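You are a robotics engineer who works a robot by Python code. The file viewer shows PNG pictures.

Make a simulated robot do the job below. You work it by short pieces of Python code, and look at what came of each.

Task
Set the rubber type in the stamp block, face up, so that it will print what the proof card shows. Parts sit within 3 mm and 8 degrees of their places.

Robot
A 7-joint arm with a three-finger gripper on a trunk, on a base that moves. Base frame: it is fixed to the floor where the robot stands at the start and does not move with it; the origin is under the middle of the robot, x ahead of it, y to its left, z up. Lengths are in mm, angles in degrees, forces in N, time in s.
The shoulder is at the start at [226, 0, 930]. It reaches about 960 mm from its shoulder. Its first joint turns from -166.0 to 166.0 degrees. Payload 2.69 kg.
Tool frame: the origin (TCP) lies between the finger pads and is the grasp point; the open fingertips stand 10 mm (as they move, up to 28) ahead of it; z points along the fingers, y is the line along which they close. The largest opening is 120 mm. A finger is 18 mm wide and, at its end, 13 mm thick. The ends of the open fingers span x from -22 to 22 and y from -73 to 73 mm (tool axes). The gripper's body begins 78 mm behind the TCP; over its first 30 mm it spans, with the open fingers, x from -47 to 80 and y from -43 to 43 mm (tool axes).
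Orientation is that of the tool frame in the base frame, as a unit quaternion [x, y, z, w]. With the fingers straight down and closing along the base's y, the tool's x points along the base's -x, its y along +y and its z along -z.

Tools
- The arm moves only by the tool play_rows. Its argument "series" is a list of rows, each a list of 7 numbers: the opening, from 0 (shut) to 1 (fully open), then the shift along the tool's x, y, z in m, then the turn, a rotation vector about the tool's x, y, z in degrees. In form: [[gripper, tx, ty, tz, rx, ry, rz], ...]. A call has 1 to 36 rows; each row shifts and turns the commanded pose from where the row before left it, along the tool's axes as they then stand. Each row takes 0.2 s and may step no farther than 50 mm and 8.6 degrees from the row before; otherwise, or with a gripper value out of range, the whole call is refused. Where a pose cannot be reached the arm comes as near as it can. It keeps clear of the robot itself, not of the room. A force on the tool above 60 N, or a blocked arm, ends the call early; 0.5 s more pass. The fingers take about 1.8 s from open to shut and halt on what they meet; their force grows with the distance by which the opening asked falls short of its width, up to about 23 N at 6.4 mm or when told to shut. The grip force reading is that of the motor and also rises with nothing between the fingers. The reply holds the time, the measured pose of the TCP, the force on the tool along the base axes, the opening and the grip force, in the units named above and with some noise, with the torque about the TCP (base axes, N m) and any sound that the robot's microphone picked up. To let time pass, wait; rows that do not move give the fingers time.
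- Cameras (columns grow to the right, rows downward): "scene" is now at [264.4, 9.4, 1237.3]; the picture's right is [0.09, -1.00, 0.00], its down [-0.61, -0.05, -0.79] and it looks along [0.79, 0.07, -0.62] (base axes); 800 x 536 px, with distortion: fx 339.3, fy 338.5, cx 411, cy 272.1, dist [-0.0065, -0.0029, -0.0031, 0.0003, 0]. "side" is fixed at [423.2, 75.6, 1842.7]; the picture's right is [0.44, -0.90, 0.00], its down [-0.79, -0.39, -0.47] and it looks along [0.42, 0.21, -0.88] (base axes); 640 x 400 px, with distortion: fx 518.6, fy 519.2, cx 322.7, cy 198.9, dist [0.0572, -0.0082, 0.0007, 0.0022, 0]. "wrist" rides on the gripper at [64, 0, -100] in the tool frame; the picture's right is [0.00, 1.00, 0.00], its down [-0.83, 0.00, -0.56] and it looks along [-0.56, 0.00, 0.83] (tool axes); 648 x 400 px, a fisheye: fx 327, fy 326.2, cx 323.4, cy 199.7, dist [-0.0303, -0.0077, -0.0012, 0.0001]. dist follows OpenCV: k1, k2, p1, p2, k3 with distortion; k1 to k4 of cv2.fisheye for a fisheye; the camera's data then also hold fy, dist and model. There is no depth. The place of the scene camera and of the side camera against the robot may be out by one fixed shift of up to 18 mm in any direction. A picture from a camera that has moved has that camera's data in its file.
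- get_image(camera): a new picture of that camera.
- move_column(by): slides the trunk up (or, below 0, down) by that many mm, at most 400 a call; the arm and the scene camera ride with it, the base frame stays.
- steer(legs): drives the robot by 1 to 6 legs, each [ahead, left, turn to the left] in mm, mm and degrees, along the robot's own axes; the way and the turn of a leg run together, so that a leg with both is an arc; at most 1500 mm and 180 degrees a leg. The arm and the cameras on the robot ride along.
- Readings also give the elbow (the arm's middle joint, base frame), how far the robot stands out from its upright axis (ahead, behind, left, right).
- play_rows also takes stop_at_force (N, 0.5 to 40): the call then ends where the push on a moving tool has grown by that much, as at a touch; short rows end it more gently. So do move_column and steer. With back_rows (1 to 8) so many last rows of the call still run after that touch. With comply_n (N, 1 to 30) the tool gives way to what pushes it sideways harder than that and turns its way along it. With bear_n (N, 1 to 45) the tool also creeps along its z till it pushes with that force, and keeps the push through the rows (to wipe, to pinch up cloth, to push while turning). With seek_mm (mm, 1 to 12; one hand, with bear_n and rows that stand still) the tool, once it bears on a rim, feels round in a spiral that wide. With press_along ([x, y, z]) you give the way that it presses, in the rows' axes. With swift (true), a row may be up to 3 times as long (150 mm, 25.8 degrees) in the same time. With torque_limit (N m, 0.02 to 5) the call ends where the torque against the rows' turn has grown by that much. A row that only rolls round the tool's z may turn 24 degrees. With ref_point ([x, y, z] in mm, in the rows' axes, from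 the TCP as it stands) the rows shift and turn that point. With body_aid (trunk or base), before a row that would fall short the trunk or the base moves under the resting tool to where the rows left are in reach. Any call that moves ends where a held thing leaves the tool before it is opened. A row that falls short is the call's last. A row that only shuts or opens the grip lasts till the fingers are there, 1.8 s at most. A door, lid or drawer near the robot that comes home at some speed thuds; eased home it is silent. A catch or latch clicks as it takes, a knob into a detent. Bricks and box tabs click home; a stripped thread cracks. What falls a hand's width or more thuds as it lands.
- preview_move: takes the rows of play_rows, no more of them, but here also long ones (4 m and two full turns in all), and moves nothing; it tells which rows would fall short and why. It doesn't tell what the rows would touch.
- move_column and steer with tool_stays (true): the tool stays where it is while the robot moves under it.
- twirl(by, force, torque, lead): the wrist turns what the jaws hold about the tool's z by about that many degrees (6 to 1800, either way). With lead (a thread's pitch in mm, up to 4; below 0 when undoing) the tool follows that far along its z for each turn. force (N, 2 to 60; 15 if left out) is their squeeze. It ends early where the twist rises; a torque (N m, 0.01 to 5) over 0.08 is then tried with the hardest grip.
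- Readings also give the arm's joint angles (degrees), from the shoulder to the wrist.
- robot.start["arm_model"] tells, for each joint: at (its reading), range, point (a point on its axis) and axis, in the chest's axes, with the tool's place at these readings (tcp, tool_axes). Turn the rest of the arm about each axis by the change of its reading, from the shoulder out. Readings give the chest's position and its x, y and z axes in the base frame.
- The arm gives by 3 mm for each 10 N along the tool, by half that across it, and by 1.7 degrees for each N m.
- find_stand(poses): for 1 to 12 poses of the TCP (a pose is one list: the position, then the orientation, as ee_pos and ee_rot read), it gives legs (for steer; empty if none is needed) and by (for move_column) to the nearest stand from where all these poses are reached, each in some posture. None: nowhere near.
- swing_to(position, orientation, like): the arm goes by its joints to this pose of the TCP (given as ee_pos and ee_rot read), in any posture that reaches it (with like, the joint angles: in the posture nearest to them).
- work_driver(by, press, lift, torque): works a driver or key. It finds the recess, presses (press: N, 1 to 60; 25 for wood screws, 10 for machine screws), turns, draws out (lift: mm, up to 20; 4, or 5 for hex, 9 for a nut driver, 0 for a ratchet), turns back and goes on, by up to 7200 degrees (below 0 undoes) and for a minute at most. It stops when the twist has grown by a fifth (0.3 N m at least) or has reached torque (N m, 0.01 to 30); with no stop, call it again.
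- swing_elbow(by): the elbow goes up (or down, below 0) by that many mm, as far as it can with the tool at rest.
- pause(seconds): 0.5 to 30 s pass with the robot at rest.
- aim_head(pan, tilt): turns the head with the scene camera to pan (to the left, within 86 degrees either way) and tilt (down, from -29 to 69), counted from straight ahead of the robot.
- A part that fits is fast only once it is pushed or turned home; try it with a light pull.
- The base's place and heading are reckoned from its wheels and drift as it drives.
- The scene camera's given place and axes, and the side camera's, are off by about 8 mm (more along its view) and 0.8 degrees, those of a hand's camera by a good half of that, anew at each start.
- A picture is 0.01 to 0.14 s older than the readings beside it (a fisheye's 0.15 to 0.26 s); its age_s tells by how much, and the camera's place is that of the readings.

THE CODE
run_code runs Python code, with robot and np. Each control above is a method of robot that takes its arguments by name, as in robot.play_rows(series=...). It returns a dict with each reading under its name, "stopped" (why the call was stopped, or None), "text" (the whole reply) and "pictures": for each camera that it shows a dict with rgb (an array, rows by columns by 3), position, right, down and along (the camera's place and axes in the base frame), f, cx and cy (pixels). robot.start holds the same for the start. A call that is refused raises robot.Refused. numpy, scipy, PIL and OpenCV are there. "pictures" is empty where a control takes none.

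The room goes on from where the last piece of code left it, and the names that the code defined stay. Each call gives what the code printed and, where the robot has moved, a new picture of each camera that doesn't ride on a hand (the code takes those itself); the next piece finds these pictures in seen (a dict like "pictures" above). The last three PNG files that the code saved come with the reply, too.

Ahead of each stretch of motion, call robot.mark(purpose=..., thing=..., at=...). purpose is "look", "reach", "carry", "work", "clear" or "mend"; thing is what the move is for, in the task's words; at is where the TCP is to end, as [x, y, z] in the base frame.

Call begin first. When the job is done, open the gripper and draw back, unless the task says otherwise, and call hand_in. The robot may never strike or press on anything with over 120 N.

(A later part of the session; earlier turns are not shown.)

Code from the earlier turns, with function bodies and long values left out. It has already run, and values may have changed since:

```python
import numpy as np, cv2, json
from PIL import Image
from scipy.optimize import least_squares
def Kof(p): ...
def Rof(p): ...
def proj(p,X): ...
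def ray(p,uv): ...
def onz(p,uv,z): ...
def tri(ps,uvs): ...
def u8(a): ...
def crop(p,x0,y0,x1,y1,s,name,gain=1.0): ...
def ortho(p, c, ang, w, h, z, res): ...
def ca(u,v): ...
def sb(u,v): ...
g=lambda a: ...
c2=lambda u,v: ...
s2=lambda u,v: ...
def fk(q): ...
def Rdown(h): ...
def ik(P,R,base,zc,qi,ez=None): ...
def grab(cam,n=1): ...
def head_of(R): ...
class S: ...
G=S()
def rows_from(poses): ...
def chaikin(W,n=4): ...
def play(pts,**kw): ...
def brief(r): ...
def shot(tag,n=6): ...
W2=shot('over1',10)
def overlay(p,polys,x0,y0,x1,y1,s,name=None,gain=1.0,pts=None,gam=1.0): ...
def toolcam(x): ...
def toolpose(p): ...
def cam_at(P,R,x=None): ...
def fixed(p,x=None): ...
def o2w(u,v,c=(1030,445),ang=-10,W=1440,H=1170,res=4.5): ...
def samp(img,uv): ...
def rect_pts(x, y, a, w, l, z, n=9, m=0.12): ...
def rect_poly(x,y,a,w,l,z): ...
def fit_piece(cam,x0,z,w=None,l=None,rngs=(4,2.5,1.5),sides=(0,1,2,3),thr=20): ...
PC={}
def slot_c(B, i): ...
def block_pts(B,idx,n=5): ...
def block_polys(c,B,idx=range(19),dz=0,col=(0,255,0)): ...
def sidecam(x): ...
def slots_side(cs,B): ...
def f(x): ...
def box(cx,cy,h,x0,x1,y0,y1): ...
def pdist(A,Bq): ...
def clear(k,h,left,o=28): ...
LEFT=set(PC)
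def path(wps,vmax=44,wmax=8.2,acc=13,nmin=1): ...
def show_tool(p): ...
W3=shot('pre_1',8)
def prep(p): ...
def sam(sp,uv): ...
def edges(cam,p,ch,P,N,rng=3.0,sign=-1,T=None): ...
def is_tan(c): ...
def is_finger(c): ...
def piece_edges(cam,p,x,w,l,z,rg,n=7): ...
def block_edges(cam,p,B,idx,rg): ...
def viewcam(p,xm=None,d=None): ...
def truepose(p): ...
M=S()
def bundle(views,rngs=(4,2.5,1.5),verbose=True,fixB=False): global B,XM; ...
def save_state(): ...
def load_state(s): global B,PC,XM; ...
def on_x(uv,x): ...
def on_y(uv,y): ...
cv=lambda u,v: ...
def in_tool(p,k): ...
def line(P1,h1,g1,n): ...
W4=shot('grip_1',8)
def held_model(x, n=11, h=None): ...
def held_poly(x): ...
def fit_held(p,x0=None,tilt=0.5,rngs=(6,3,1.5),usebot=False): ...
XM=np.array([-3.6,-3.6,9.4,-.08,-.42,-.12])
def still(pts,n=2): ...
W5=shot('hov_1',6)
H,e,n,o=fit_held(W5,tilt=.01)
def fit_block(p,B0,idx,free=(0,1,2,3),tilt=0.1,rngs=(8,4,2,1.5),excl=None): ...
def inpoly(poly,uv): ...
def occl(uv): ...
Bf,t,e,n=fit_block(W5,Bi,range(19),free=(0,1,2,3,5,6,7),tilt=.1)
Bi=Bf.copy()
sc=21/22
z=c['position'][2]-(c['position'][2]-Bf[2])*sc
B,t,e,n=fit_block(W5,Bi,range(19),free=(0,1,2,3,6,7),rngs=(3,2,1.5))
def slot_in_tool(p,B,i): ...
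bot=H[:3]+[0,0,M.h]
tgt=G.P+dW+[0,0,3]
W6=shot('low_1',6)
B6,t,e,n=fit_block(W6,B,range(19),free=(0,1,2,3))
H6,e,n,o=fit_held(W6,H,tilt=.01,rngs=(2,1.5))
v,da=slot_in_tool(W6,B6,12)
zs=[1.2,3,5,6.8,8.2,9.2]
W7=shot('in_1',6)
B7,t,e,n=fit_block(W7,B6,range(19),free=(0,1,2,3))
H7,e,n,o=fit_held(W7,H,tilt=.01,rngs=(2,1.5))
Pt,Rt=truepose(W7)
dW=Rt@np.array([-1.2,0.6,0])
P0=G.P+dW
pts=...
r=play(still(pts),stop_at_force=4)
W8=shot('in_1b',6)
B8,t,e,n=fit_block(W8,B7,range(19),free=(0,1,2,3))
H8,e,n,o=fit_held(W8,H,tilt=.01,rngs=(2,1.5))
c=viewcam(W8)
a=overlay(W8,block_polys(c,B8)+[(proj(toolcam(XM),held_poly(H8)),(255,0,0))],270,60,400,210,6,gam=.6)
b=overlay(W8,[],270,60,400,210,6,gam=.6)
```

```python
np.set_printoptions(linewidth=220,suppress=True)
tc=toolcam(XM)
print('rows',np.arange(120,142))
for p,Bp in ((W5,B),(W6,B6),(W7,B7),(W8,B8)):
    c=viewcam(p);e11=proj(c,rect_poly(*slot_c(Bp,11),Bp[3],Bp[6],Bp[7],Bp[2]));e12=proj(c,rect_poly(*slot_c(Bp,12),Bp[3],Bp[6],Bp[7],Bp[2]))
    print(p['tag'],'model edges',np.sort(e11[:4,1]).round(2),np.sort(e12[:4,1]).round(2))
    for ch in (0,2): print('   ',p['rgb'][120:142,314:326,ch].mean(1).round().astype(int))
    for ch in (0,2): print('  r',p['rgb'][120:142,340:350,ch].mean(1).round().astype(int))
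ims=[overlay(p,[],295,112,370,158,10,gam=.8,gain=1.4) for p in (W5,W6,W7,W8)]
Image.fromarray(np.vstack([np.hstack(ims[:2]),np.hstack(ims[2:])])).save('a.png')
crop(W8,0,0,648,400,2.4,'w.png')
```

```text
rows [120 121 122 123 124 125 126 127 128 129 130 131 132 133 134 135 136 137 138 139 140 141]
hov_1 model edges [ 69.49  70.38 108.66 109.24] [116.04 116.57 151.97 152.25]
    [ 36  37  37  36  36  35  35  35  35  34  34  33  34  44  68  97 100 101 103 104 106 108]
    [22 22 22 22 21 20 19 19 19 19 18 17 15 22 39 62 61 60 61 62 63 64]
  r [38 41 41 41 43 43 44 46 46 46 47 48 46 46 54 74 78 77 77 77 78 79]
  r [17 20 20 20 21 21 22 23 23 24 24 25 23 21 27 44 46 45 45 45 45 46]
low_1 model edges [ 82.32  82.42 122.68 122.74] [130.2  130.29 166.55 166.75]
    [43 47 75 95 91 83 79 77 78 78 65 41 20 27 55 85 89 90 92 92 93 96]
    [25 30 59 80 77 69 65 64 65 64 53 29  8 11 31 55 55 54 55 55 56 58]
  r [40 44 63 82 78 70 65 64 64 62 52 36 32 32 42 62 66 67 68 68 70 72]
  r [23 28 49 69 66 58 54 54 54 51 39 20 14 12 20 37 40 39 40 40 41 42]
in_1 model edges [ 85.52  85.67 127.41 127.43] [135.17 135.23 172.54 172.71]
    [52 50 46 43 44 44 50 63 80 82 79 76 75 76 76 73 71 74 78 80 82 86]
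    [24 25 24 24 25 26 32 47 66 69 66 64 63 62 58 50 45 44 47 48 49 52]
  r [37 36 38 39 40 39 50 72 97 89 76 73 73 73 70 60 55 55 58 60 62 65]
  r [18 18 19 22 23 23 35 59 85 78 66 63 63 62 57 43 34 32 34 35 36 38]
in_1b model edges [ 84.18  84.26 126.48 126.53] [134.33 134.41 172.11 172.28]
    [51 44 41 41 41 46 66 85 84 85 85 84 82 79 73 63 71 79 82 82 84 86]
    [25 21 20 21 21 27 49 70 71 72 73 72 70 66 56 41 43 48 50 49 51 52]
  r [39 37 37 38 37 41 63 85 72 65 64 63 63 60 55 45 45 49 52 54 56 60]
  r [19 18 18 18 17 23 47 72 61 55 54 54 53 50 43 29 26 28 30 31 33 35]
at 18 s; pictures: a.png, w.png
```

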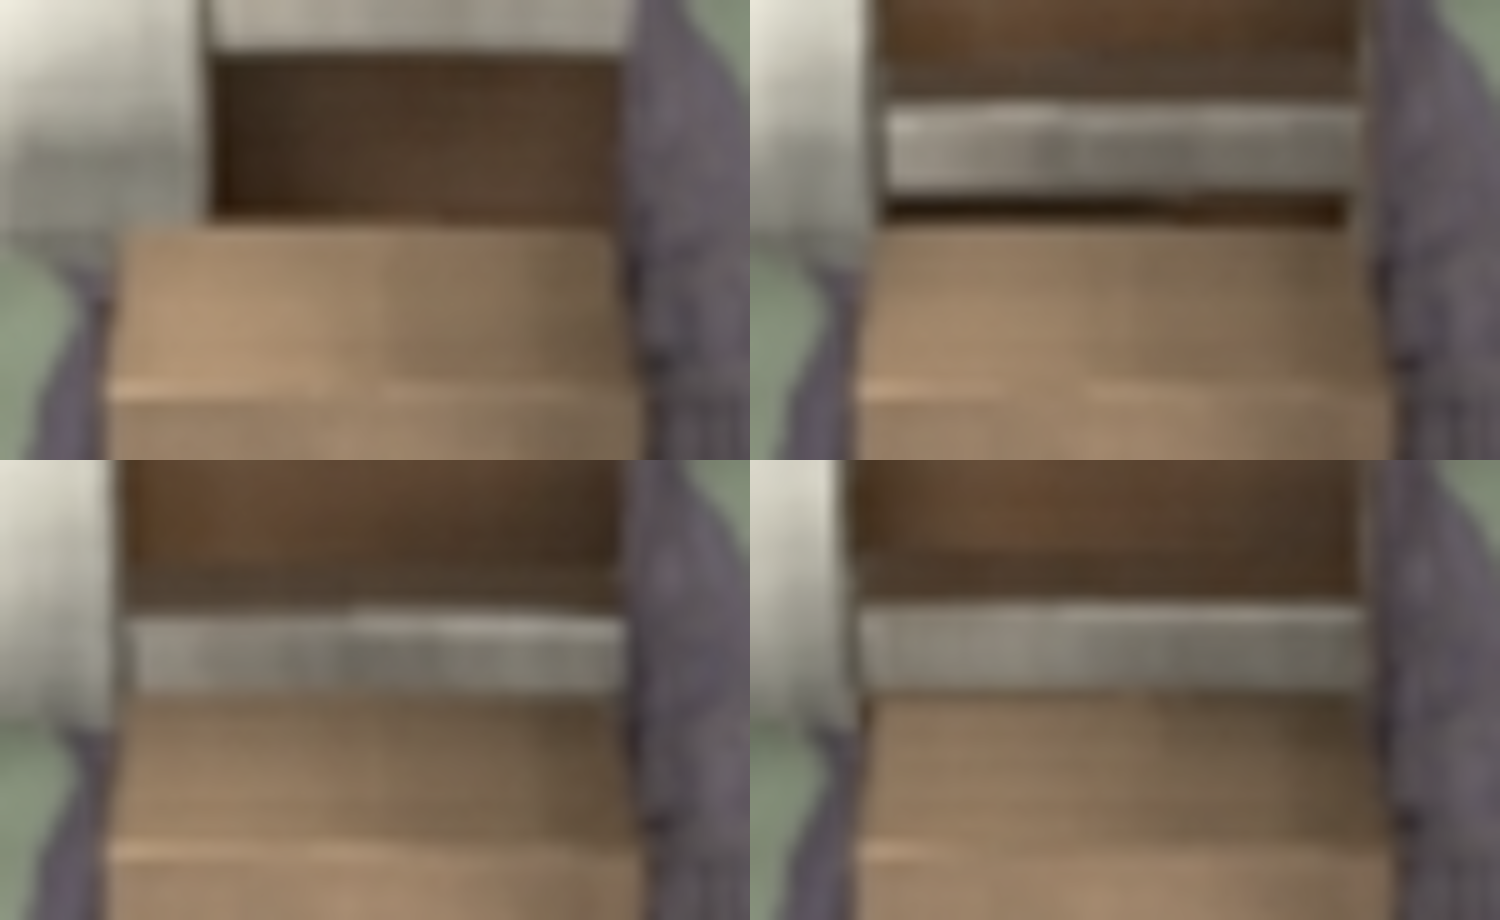

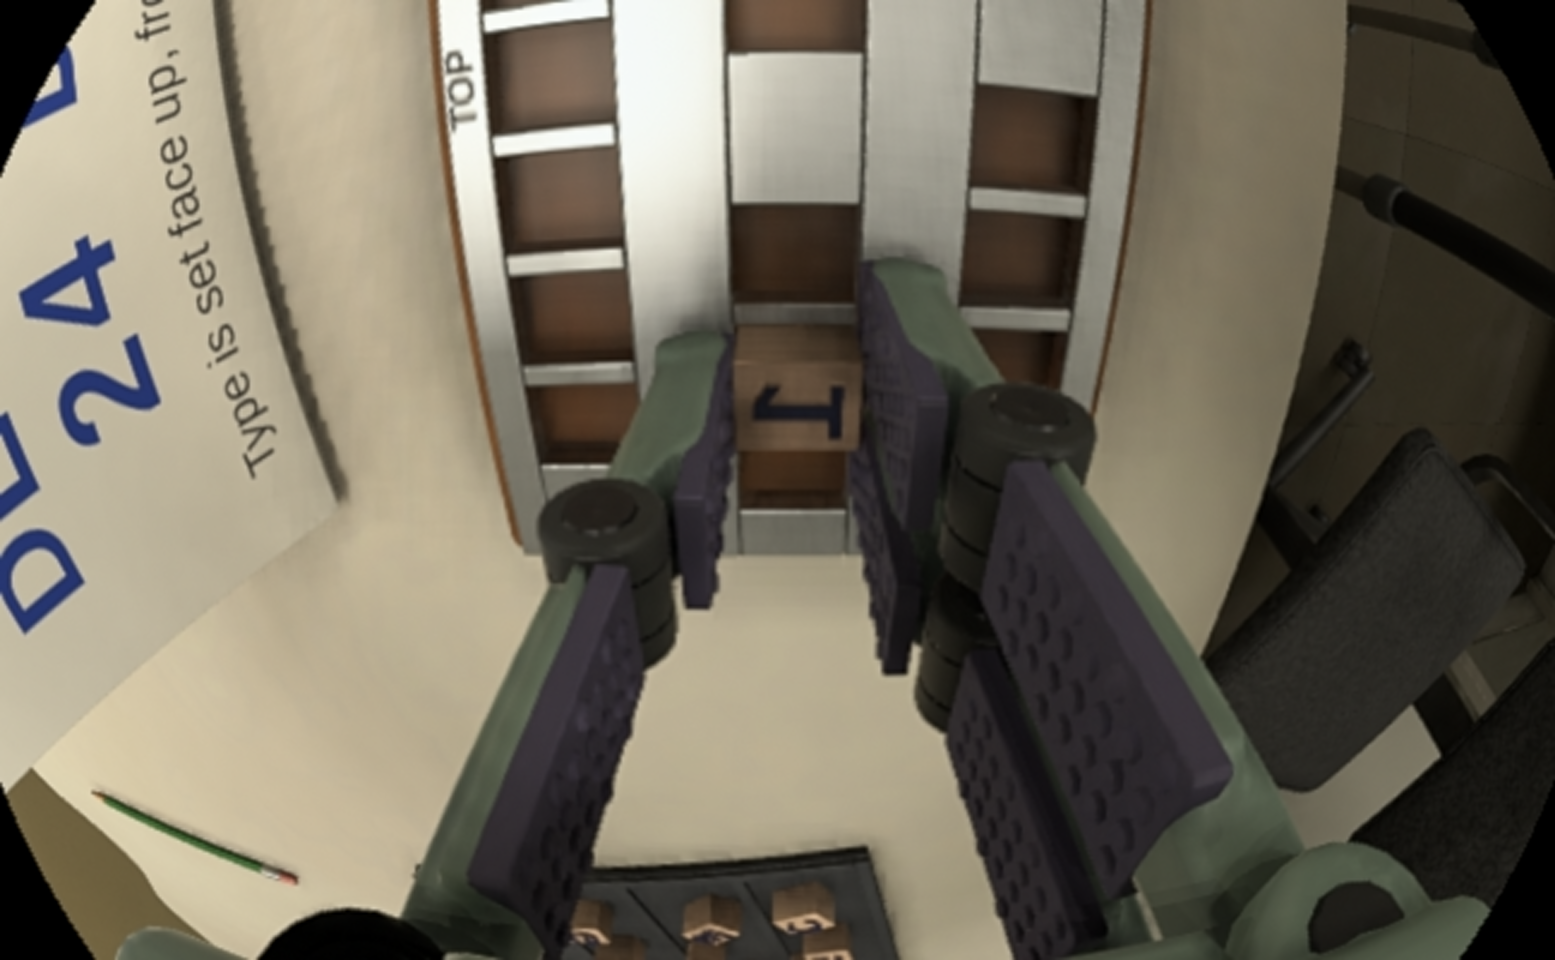

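```python
G.P[2]=808.5
Pt,Rt=truepose(W8);dW=Rt@np.array([-0.8,-0.25,0]);dW[2]=0
pts=np.array([np.r_[G.P+dW,G.h,16]])
robot.mark(purpose="mend",thing="rubber type 1",at=[float(a) for a in pts[-1][:3]])
r=play(still(pts,3));brief(r)
W9=shot('in_1c',6);show_tool(W9)
B9,t,e,n=fit_block(W9,B8,range(19),free=(0,1,2,3));print(B9.round(2),t,e,n);print(slot_in_tool(W9,B9,12))
H9,e,n,o=fit_held(W9,H,tilt=.01,rngs=(2,1.5));print(H9.round(2),e,n,o)
ims=[overlay(p,[],295,112,370,178,10,gam=.8,gain=1.4) for p in (W8,W9)]
Image.fromarray(np.hstack(ims)).save('a.png')
p=W9
for ch in (0,2): print('   ',p['rgb'][120:142,314:326,ch].mean(1).round().astype(int))
```

```text
t 18.8 pos [827.5, 99.8, 809.5] h 156.17 tilt [-0.32  0.07] F [0.5, -0.5, -1.2] T [0.04, 0.01, 0.0] w 20.1 gf 13.0 q [-12.6, 105.5, 77.7, 127.7, 70.0, 90.0, 25.5] elb [786.8, 458.9, 1030.9] trunk [-507.0, 106.0]  
    ['mean force: [-0.01, 0.0, -0.49]']
tool by camera [827.15 100.35 810.2 ] h 156.34 tilt [-0.37 -0.04] | cmd [828.71 102.16 808.5 ] 156.21
[806.31  51.2  779.17 -23.33  21.    38.    17.57  21.59] [-0.06498005 -0.19471393] 0.189 [36, 39, 33, 38]
(array([ 0.79359043, -0.40020106, 31.02543858]), np.float64(0.3320874453231113))
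[-0.25 -0.04 19.34 -0.   -0.   -0.78] 0.166 [9, 11, 11, 11] [(-1.67, 5), (0.45, 12)]
    [51 44 41 41 40 45 69 90 89 88 89 87 85 81 75 67 71 77 81 82 84 86]
    [25 20 19 20 20 26 52 75 75 75 76 75 73 68 59 46 45 47 49 49 51 52]
at 19 s; pictures: scene, side, a.png
```

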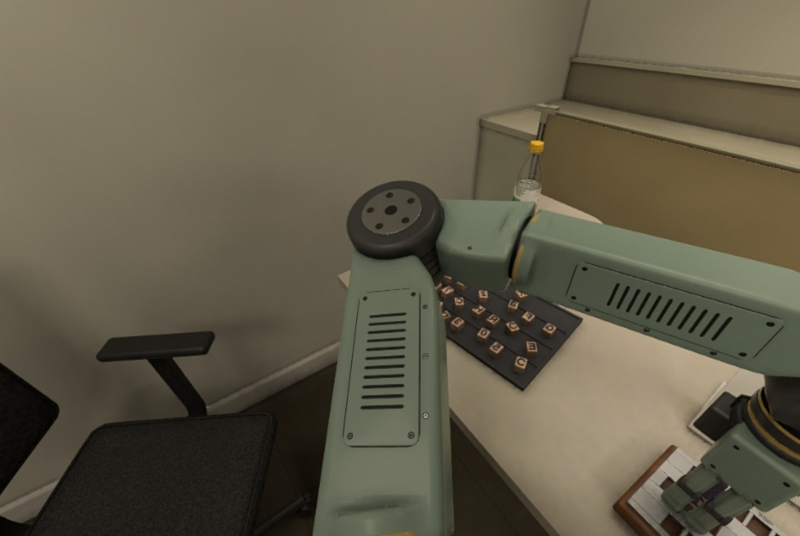

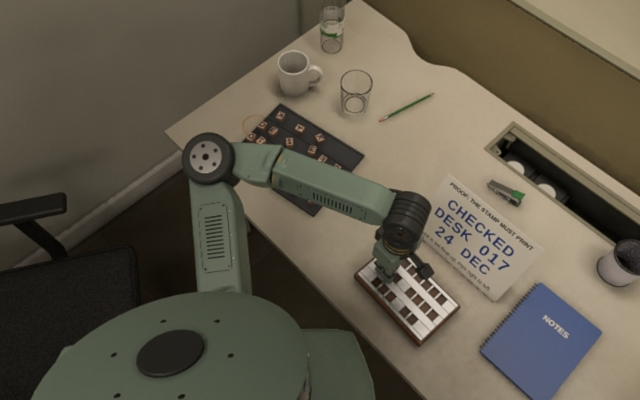

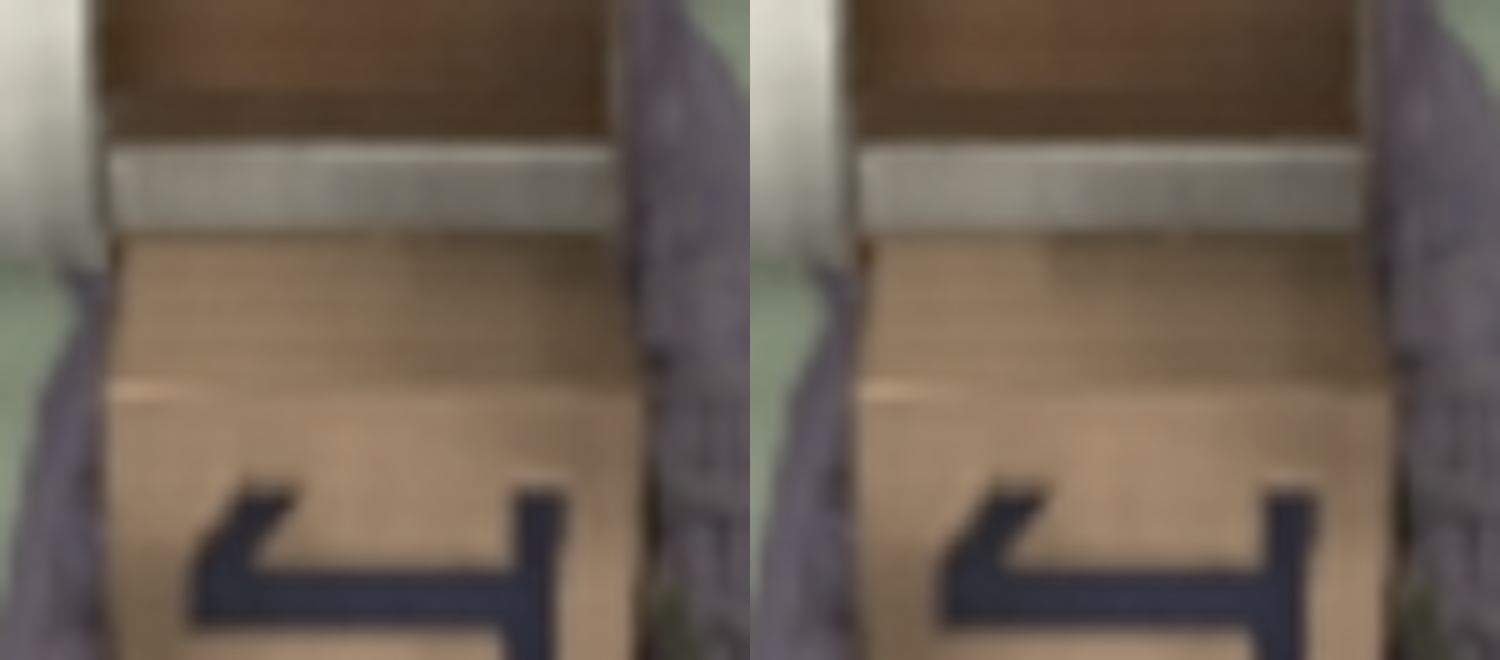

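```python
Pt,Rt=truepose(W9);dW=Rt@np.array([-0.5,-0.1,0]);dW[2]=0;P0=G.P+dW
pts=np.array([np.r_[P0+[0,0,1.2],G.h,16]]+[np.r_[P0-[0,0,z],G.h,16] for z in (0,1.5,3,4.3,5.5,6.3)])
robot.mark(purpose="mend",thing="rubber type 1",at=[float(a) for a in pts[-1][:3]])
r=play(still(pts),stop_at_force=6);brief(r)
W10=shot('in_1d',6);show_tool(W10)
B10,t,e,n=fit_block(W10,B9,range(19),free=(0,1,2,3));print(B10.round(2),t,e,n);print(slot_in_tool(W10,B10,12))
H10,e,n,o=fit_held(W10,H,tilt=.01,rngs=(2,1.5));print(H10.round(2),e,n,o)
ims=[overlay(p,[],295,112,370,178,10,gam=.8,gain=1.4) for p in (W9,W10)]
Image.fromarray(np.hstack(ims)).save('a.png')
```

```text
t 20.5 pos [828.9, 100.9, 808.4] h 156.17 tilt [-0.1  -0.06] F [-0.3, 0.2, 1.2] T [0.05, 0.0, -0.01] w 20.1 gf 13.5 q [-12.8, 105.4, 77.7, 127.9, 70.3, 89.8, 25.6] elb [786.2, 461.0, 1034.9] trunk [-507.0, 106.0] STOP stopped in row 6: the force on the tool changed by as much as was asked; the commanded pose now lies on the row's line, as far along as the tool got
    ["stopped in row 6: the force on the tool changed by as much as was asked; the commanded pose now lies on the row's line, as far along as the tool got"]
tool by camera [827.81  99.67 808.67] h 156.21 tilt [-0.18 -0.05] | cmd [829.   102.58 802.2 ] 156.21
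[806.07  50.18 778.35 -23.45  21.    38.    17.57  21.59] [-0.05437866 -0.0666618 ] 0.17 [37, 41, 34, 38]
(array([ 1.47877466,  0.21170354, 30.32491733]), np.float64(0.34313025103466543))
[ 0.11 -0.08 18.92 -0.   -0.   -0.88] 0.215 [8, 11, 11, 11] [(-1.04, 2), (1.32, 12)]
at 21 s; pictures: scene, side, a.png
```

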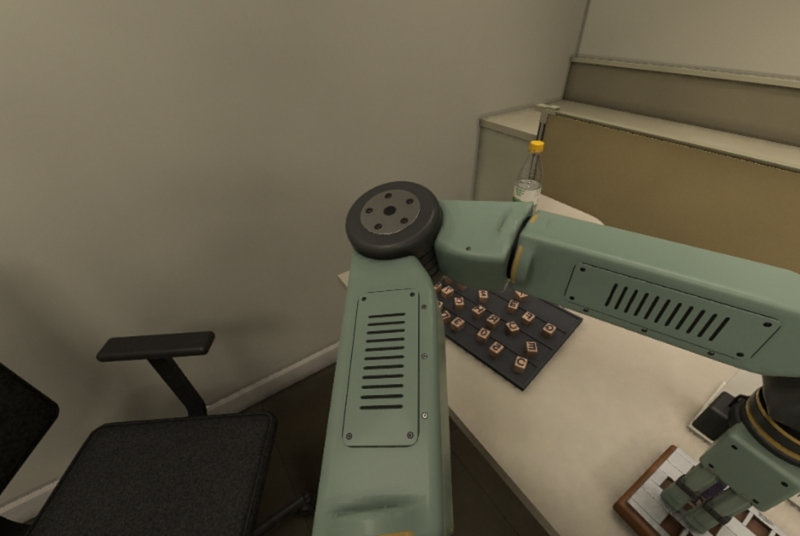

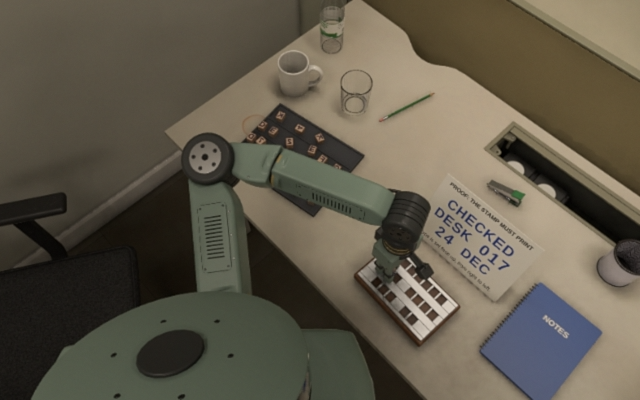

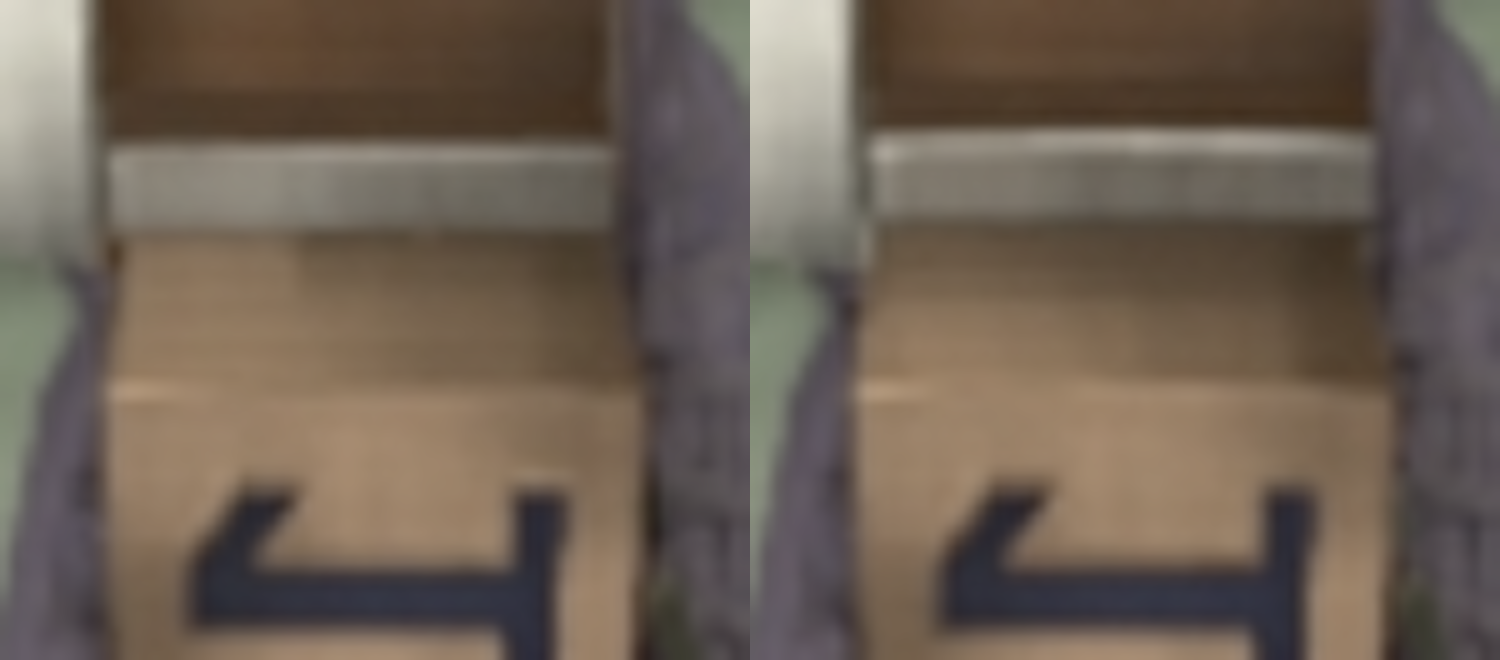

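```python
G.P[2]=807.8
Pt,Rt=truepose(W10);dW=Rt@np.array([0.9,0.0,0]);dW[2]=0
robot.mark(purpose="work",thing="rubber type 1",at=[829,101,806])
r=play(still(np.array([np.r_[G.P+dW,G.h,16]]),4),bear_n=10);brief(r)
W11=shot('in_1e',6);show_tool(W11)
B11,t,e,n=fit_block(W11,B10,range(19),free=(0,1,2,3));print(B11.round(2),t,e,n);print(slot_in_tool(W11,B11,12))
H11,e,n,o=fit_held(W11,H,tilt=.01,rngs=(2,1.5));print(H11.round(2),e,n,o)
ims=[overlay(p,[],280,80,380,200,7,gam=.8,gain=1.4) for p in (W10,W11)]
Image.fromarray(np.hstack(ims)).save('a.png')
```

```text
t 21.7 pos [828.9, 100.8, 808.3] h 156.17 tilt [0. 0.] F [2.1, 2.3, 11.4] T [0.08, 0.04, -0.03] w 20.1 gf 13.4 q [-12.7, 105.4, 77.8, 127.9, 70.4, 89.9, 25.5] elb [784.1, 461.6, 1033.8] trunk [-507.0, 106.0]  
    ['mean force: [2.01, 2.1, 10.51]']
tool by camera [827.8   99.67 808.63] h 156.20 tilt [-0.07  0.06] | cmd [828.64 101.76 807.8 ] 156.21
[806.23  50.18 778.39 -23.44  21.    38.    17.57  21.59] [-0.0705459  -0.11319873] 0.195 [37, 40, 34, 38]
(array([ 1.49115628,  0.11983979, 30.24567442]), np.float64(0.36217061269303485))
[ 0.16 -0.09 18.83 -0.   -0.   -0.62] 0.217 [10, 11, 11, 11] [(-0.51, 4), (1.36, 12)]
at 22 s; pictures: scene, side, a.png
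```

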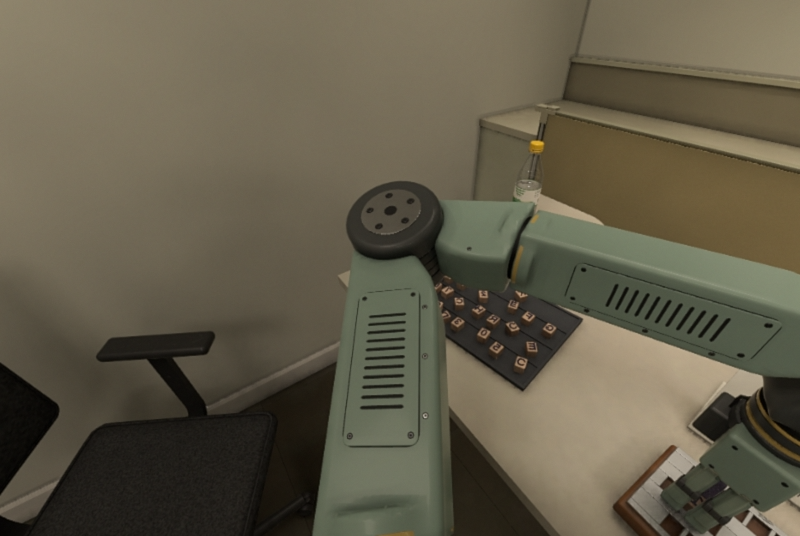

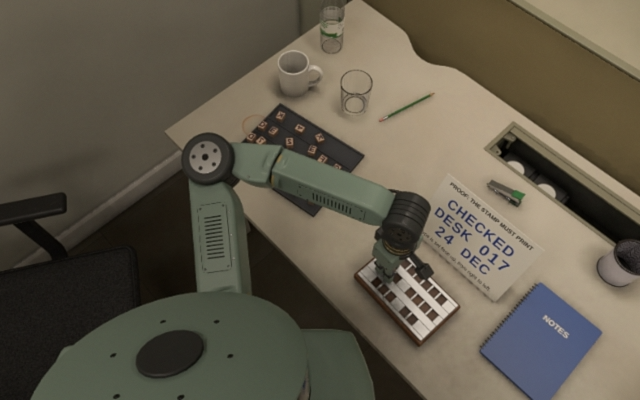

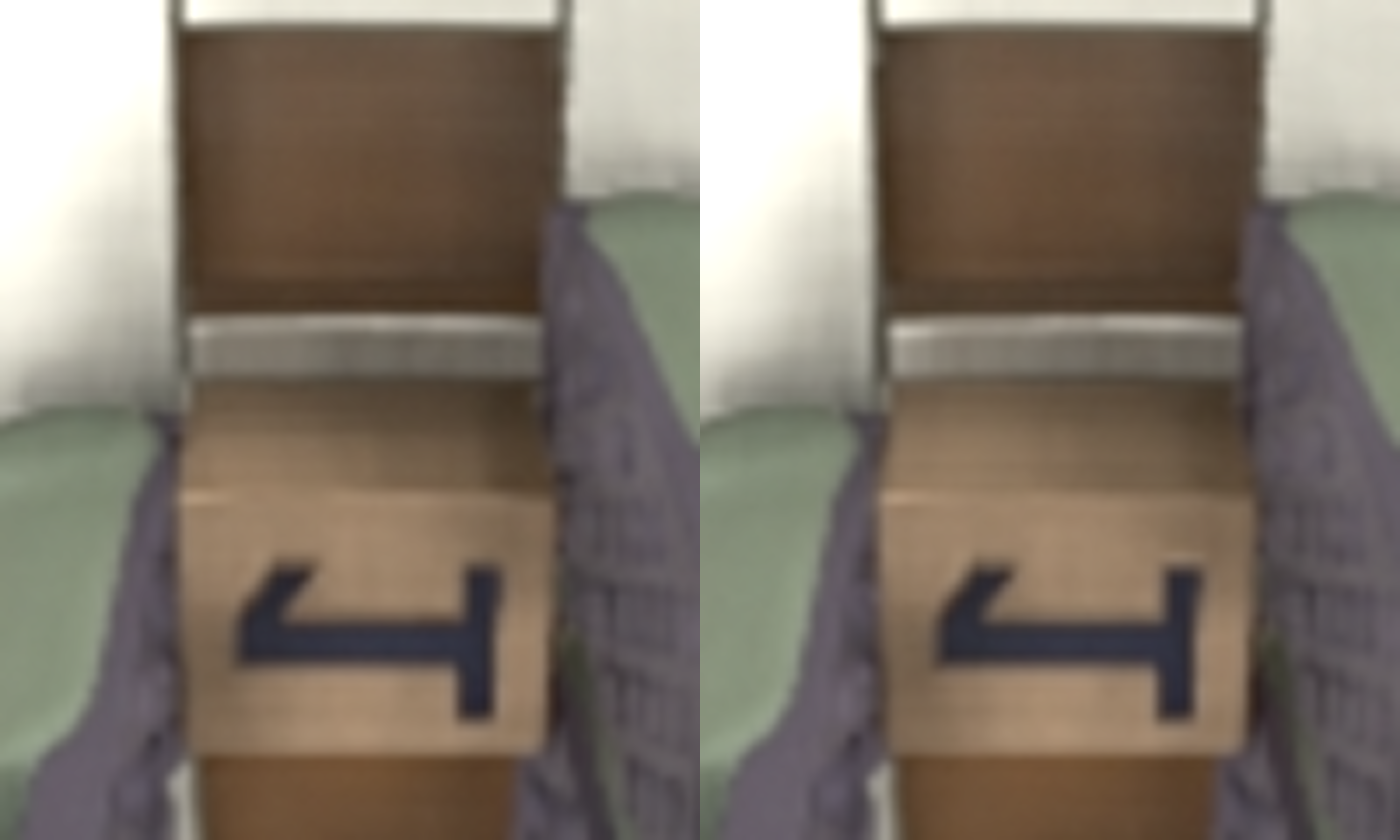

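```python
for p in (W10,W11):
    for ch in (0,2): print('   ',p['rgb'][120:142,314:326,ch].mean(1).round().astype(int))
M.zt=767.5;M.bias=.25
W3['pcs']=['1','Kb','Eb','Ec','Cc','5','2','4','Ca'];W4['pcs']=['Kb','Eb','Ec','Cc','2','4','Ea','Ka']
def refit_pose(p,ks,rngs=(4,2,1.5)):
    d=p.get('d',np.zeros(6)).copy()
    for rg in rngs:
        c=viewcam(p,None,d);ob=[(k,)+piece_edges(c,p,PC[k],M.w,M.l,M.zt,rg)[:3] for k in ks]
        def f(d):
            c=viewcam(p,None,d);return np.r_[np.concatenate([np.sum((proj(c,rect_pts(*PC[k],M.w,M.l,M.zt,7)[0])-e)*n,1)[ok]+M.bias for k,e,n,ok in ob])/.25,d[:3]/3,d[3:]/.2]
        s=least_squares(f,d,loss='cauchy');d=s.x
    p['d']=d;return d.round(2),round(float(np.median(np.abs(s.fun))*.25),2)
# rebuild the tray map with the known size, anchored on the settled grip picture
def bundle_tray(views,sig,rngs=(4,2.5,1.5)):
    for rg in rngs:
        ks=sorted({k for p in views for k in p['pcs']});obs=[]
        for vi,p in enumerate(views):
            c=viewcam(p)
            for k in p['pcs']:
                e,n,ok,sd=piece_edges(c,p,PC[k],M.w,M.l,M.zt,rg)
                if ok.sum()>6: obs.append((vi,k,e,n,ok))
        x0=np.r_[M.zt,np.concatenate([p['d'] for p in views]),np.concatenate([PC[k] for k in ks])];o=1+6*len(views)
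        def f(x):
            cs=[viewcam(p,None,x[1+6*i:7+6*i]) for i,p in enumerate(views)]
            r=np.concatenate([np.sum((proj(cs[vi],rect_pts(*x[o+3*ks.index(k):o+3*ks.index(k)+3],M.w,M.l,x[0],7)[0])-e)*n,1)[ok]+M.bias for vi,k,e,n,ok in obs])/.25
            r=np.sign(r)*np.sqrt(2*np.log1p(r*r/2))
            return np.r_[r,(x[1:o].reshape(-1,6)/np.array([[s_,s_,s_,.12,.12,.12] for s_ in sig])).ravel(),(x[o:]-x0[o:])*.02]
        s=least_squares(f,x0,x_scale='jac',max_nfev=20);x=s.x;M.zt=x[0]
        for i,p in enumerate(views):p['d']=x[1+6*i:7+6*i].copy()
        for j,k in enumerate(ks):PC[k]=x[o+3*j:o+3*j+3].copy()
    print('zt',M.zt,[p['d'].round(2) for p in views],np.median(np.abs(s.fun))*.25)
M.zt=769.;bundle_tray([W2,W3,W4],[1.5,1.5,.7],(5,3,2,1.5))
ims=[u8(255*(ortho(viewcam(p),[1040,300],-11,130,70,749,9)/255).clip(0,1)**.6) for p in (W3,W4)]
Image.fromarray(np.vstack(ims)).save('a.png')
ims=[u8(255*(ortho(viewcam(p),[990,305],-11,70,220,749,6)/255).clip(0,1)**.6) for p in (W2,W3,W4)]
Image.fromarray(np.hstack(ims)).save('b.png')
```

```text
[43 41 41 39 48 85 94 84 76 75 75 74 72 61 52 51 55 58 60 65 67 70]
    [20 19 19 18 29 68 79 70 62 61 62 61 59 48 35 31 33 34 35 38 39 41]
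    [44 43 42 41 47 78 94 93 80 78 79 78 76 65 58 62 64 66 70 73 76 81]
    [22 22 22 21 29 61 78 78 66 64 65 65 62 50 40 40 38 39 42 43 46 49]
zt 768.280191171567 [array([-0.5 ,  0.03,  0.46, -0.08,  0.01, -0.  ]), array([ 1.85, -0.61,  3.68,  0.07, -0.07,  0.  ]), array([-0.29,  0.13, -0.9 , -0.24,  0.29, -0.  ])] 0.09383765239221781
at 22 s; pictures: a.png, b.png
```

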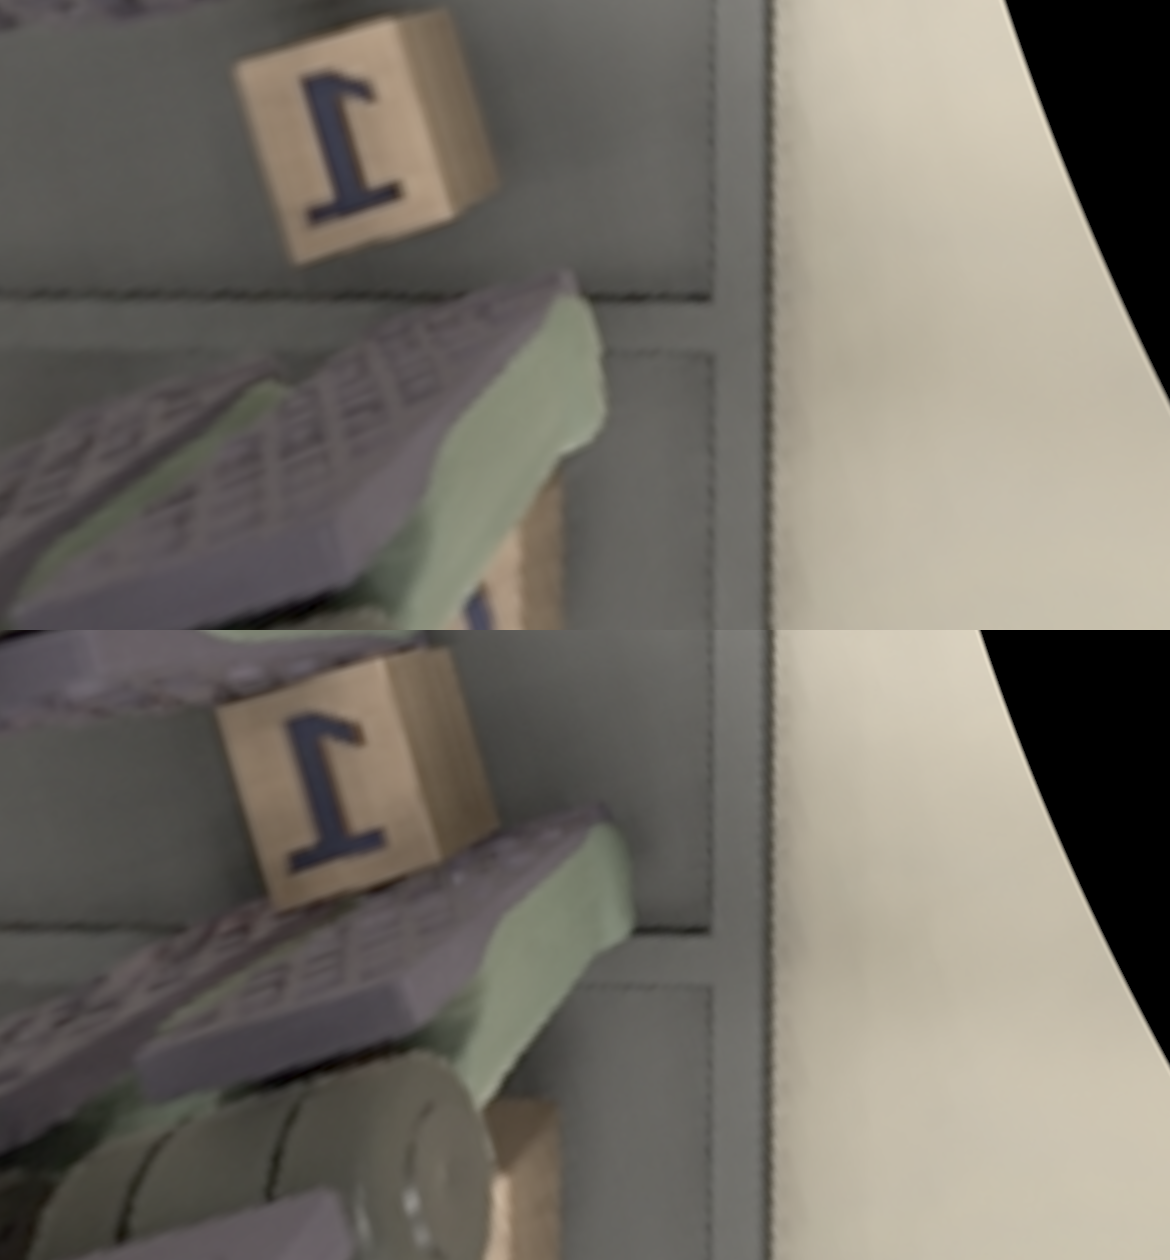

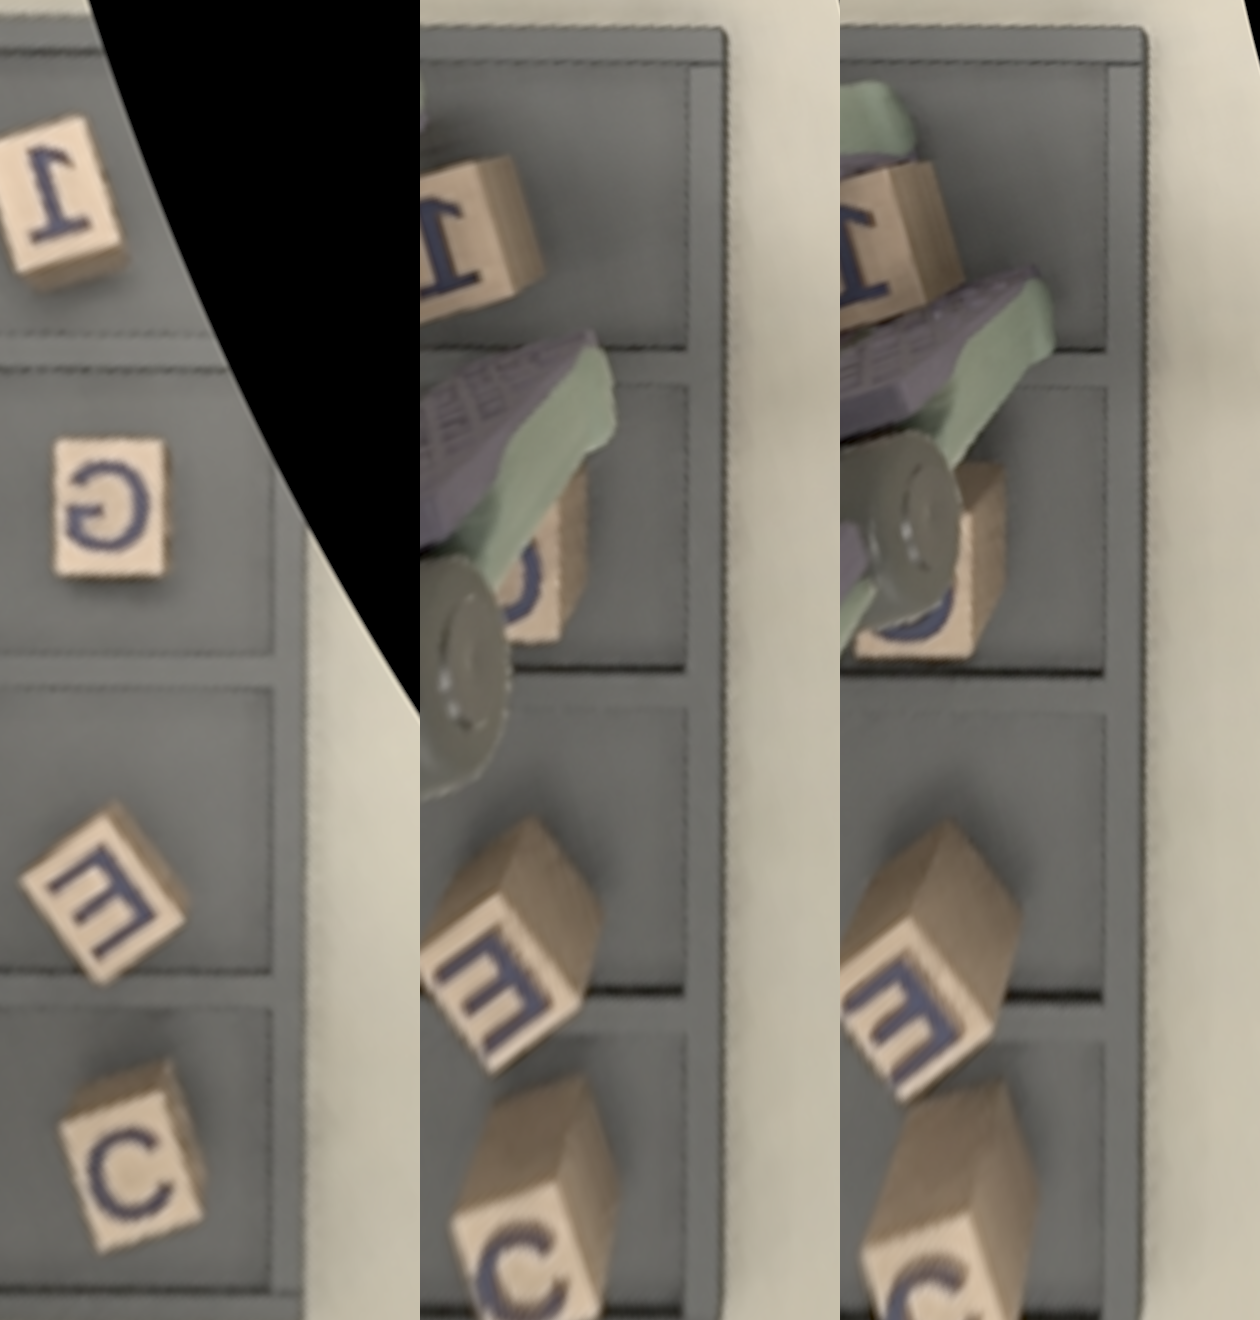

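```python
M.h=16.;OPEN=25.;GRIP=16.;GZ=19.5
B=np.mean([B6,B7,B8,B10],0);B[:2]=[806.7,51.0];B[2]=778.8;print(B.round(2))
PSIG={k:0.35 for k in PC}
for k in ('Da','Db','Ed'):PSIG[k]=2.
for k in ('Ka','Ea','4','S','Dc','7'):PSIG[k]=.8
def sync(p,gain=.4):
    est=(toolpose(p)[0]+np.array(p['r']['ee_pos']))/2;G.P=G.P+gain*(est-G.P)
def visible_pieces(p,rmax=150):
    c=viewcam(p);out=[]
    for k in LEFT:
        X=np.r_[PC[k][:2],M.zt];uv=proj(c,X)[0]
        if 10<uv[0]<638 and 5<uv[1]<395 and np.linalg.norm(X[:2]-c['position'][:2])<rmax and (X-c['position'])@c['along']>0:out.append(k)
    return out
def measure_pick(p,k,rngs=(6,4,2,1.5)):
    ks=[k]+[j for j in visible_pieces(p) if j!=k];d=np.zeros(6);X={j:PC[j].copy() for j in ks}
    for it,rg in enumerate(rngs):
        c=viewcam(p,None,d);ob=[]
        for j in ks:
            e,n,ok,sd=piece_edges(c,p,X[j],M.w,M.l,M.zt,rg if j==k else min(rg,4),9)
            if ok.sum()>(4 if j==k else 9):ob.append((j,e,n,ok,sd))
        js=[o[0] for o in ob];prior=np.concatenate([PC[j] for j in js]);sg=np.concatenate([[max(PSIG[j],1.0 if j==k else 0)]*2+[3*PSIG[j]+(1 if j==k else 0)] for j in js])
        def f(x):
            c=viewcam(p,None,x[:6])
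            r=np.concatenate([np.sum((proj(c,rect_pts(*x[6+3*i:9+3*i],M.w,M.l,M.zt,9)[0])-e)*n,1)[ok]+M.bias for i,(j,e,n,ok,sd) in enumerate(ob)])/.25
            sc=max(1,rg-1);r=sc*np.sign(r)*np.sqrt(2*np.log1p(r*r/2/sc**2))
            return np.r_[r*.6,x[:3]/.8,x[3:6]/.15,(x[6:]-prior)/sg]
        s=least_squares(f,np.r_[d,np.concatenate([X[j] for j in js])],max_nfev=20);d=s.x[:6]
        for i,j in enumerate(js):X[j]=s.x[6+3*i:9+3*i].copy()
    p['d']=d;assert js[0]==k
    cnt=[int((ob[0][3]&(ob[0][4]==i)).sum()) for i in range(4)];n0=int(ob[0][3].sum())
    moved={j:(X[j]-PC[j]).round(1).tolist() for j in js if np.abs((X[j]-PC[j])/[1,1,3]).max()>.6}
    for j,e,n,ok,sd in ob:
        if j==k or (ok.sum()>20 and PSIG[j]>.5): PC[j]=X[j];PSIG[j]=max(.4,PSIG[j]/2)
    v,da=in_tool(p,k);mad=float(np.median(np.abs(s.fun[:n0]))*.25/.6)
    print(k,'in tool',v.round(2),'yaw %.2f'%da,'edges',cnt,'mad %.2f'%mad,'d',d.round(2),'seen',js,'moved',moved)
    return v,da,cnt,mad
def finger_polys(c,P,h,o,z):
    return [(proj(c,np.c_[np.r_[b,b[:1]],np.full(5,z)]),(255,255,0)) for b in (box(*P[:2],h,-9,9,-o/2-13.4,-o/2),box(*P[:2],h,4,22,o/2,o/2+13.4),box(*P[:2],h,-22,-4,o/2,o/2+13.4))]
def pick_view(p,k,name='a.png'):
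    c=viewcam(p);pol=[(proj(c,rect_poly(*PC[j],M.w,M.l,M.zt)),(0,255,0) if j==k else (0,200,255)) for j in visible_pieces(p,250)]
    a=overlay(p,pol,130,20,530,340,2.5,gam=.75)
    o=u8(255*(ortho(c,PC[k][:2],PC[k][2],32,40,M.zt+1.2,14)/255*1.3).clip(0,1)**.8)
    can=np.zeros((800,1000+448,3),np.uint8);can[:,:1000]=a;can[:560,1000:]=o;Image.fromarray(can).save(name)
def go_pick(k,h,pre=None,name=None):
    # leave the block straight up, then one arc to just above the piece
    x,y,a=PC[k];h=h+((a-h+90)%180-90);zp=M.zt+28+8
    robot.mark(purpose="reach",thing="rubber type "+k[0],at=[float(x),float(y),float(M.zt+GZ)])
    P0=G.P.copy();h0=G.h
    pts=path([[P0[0],P0[1],P0[2]+52,h0,OPEN],[x,y,zp+52,h,OPEN],[x,y,zp,h,OPEN]]);pts[:,4]=OPEN
    pts=still(pts,2)
    r=run(pts);brief(r)
    p=shot('pre_'+k,3);sync(p);return p
def run(pts,**kw):
    if len(pts)<=36:return play(pts,**kw)
    raise RuntimeError('too many rows %d'%len(pts))
def release(up=0.):
    robot.mark(purpose="clear",thing="rubber type",at=[float(G.P[0]),float(G.P[1]),float(G.P[2]+up)])
    P=G.P+[0,0,up];pts=([np.r_[P,G.h,GRIP]] if up else [])+[np.r_[P,G.h,OPEN]]
    r=play(np.array(pts));brief(r);return r
G.P[2]=808.45-3.1
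release(2.9)
W12=shot('rel_1',4)
B12,t,e,n=fit_block(W12,B11,range(19),free=(0,1,2,3));print(slot_in_tool(W12,B12,12))
H12,e,n,o=fit_held(W12,H,tilt=.01,rngs=(3,2,1.5));print(H12.round(2),e,n,o)
ims=[overlay(p,[],270,80,390,200,6,gam=.8,gain=1.4) for p in (W11,W12)]
Image.fromarray(np.hstack(ims)).save('b.png')
DONE={12:'1'}
if G.last['grip_width']>23.5:
    p=go_pick('2',210);v,da,cnt,mad=measure_pick(p,'2');pick_view(p,'2')
```

```text
[806.7   51.   778.8  -23.4   21.    38.    17.57  21.59]
t 23.0 pos [827.9, 101.2, 809.5] h 156.17 tilt [0. 0.] F [0.0, -0.3, 3.1] T [0.04, 0.03, 0.02] w 24.8 gf 0.2 q [-12.8, 105.5, 77.7, 128.1, 70.3, 89.8, 25.4] elb [783.1, 458.9, 1032.2] trunk [-507.0, 106.0]  
(array([ 1.16176293, -0.8549448 , 30.54625241]), np.float64(0.39169097164128175))
[ 67.3    5.43 -81.78   0.     0.    -3.02] 0.0 [0, 1, 0, 0] [(0.96, 0), (-2.63, 0)]
t 26.5 pos [1035.6, 454.6, 803.8] h 209.90 tilt [ 0. -0.] F [0.6, 0.2, -0.7] T [0.03, -0.02, -0.02] w 24.3 gf 0.1 q [-35.0, 100.7, 85.5, 85.1, 79.7, 95.3, 37.6] elb [690.6, 560.2, 1000.1] trunk [-507.0, 106.0]  
    ['mean force: [0.01, 0.28, -0.25]']
2 in tool [ 1.67 -0.2  36.66] yaw 0.09 edges [5, 9, 9, 7] mad 0.07 d [-0.25  1.06 -0.05 -0.04 -0.01 -0.06] seen ['2', 'Ka', '3', '7', 'R', 'Ec', '4', 'Eb', '5', 'Cb', '0', 'Ca'] moved {}
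at 26 s; pictures: scene, side, b.png, a.png
```

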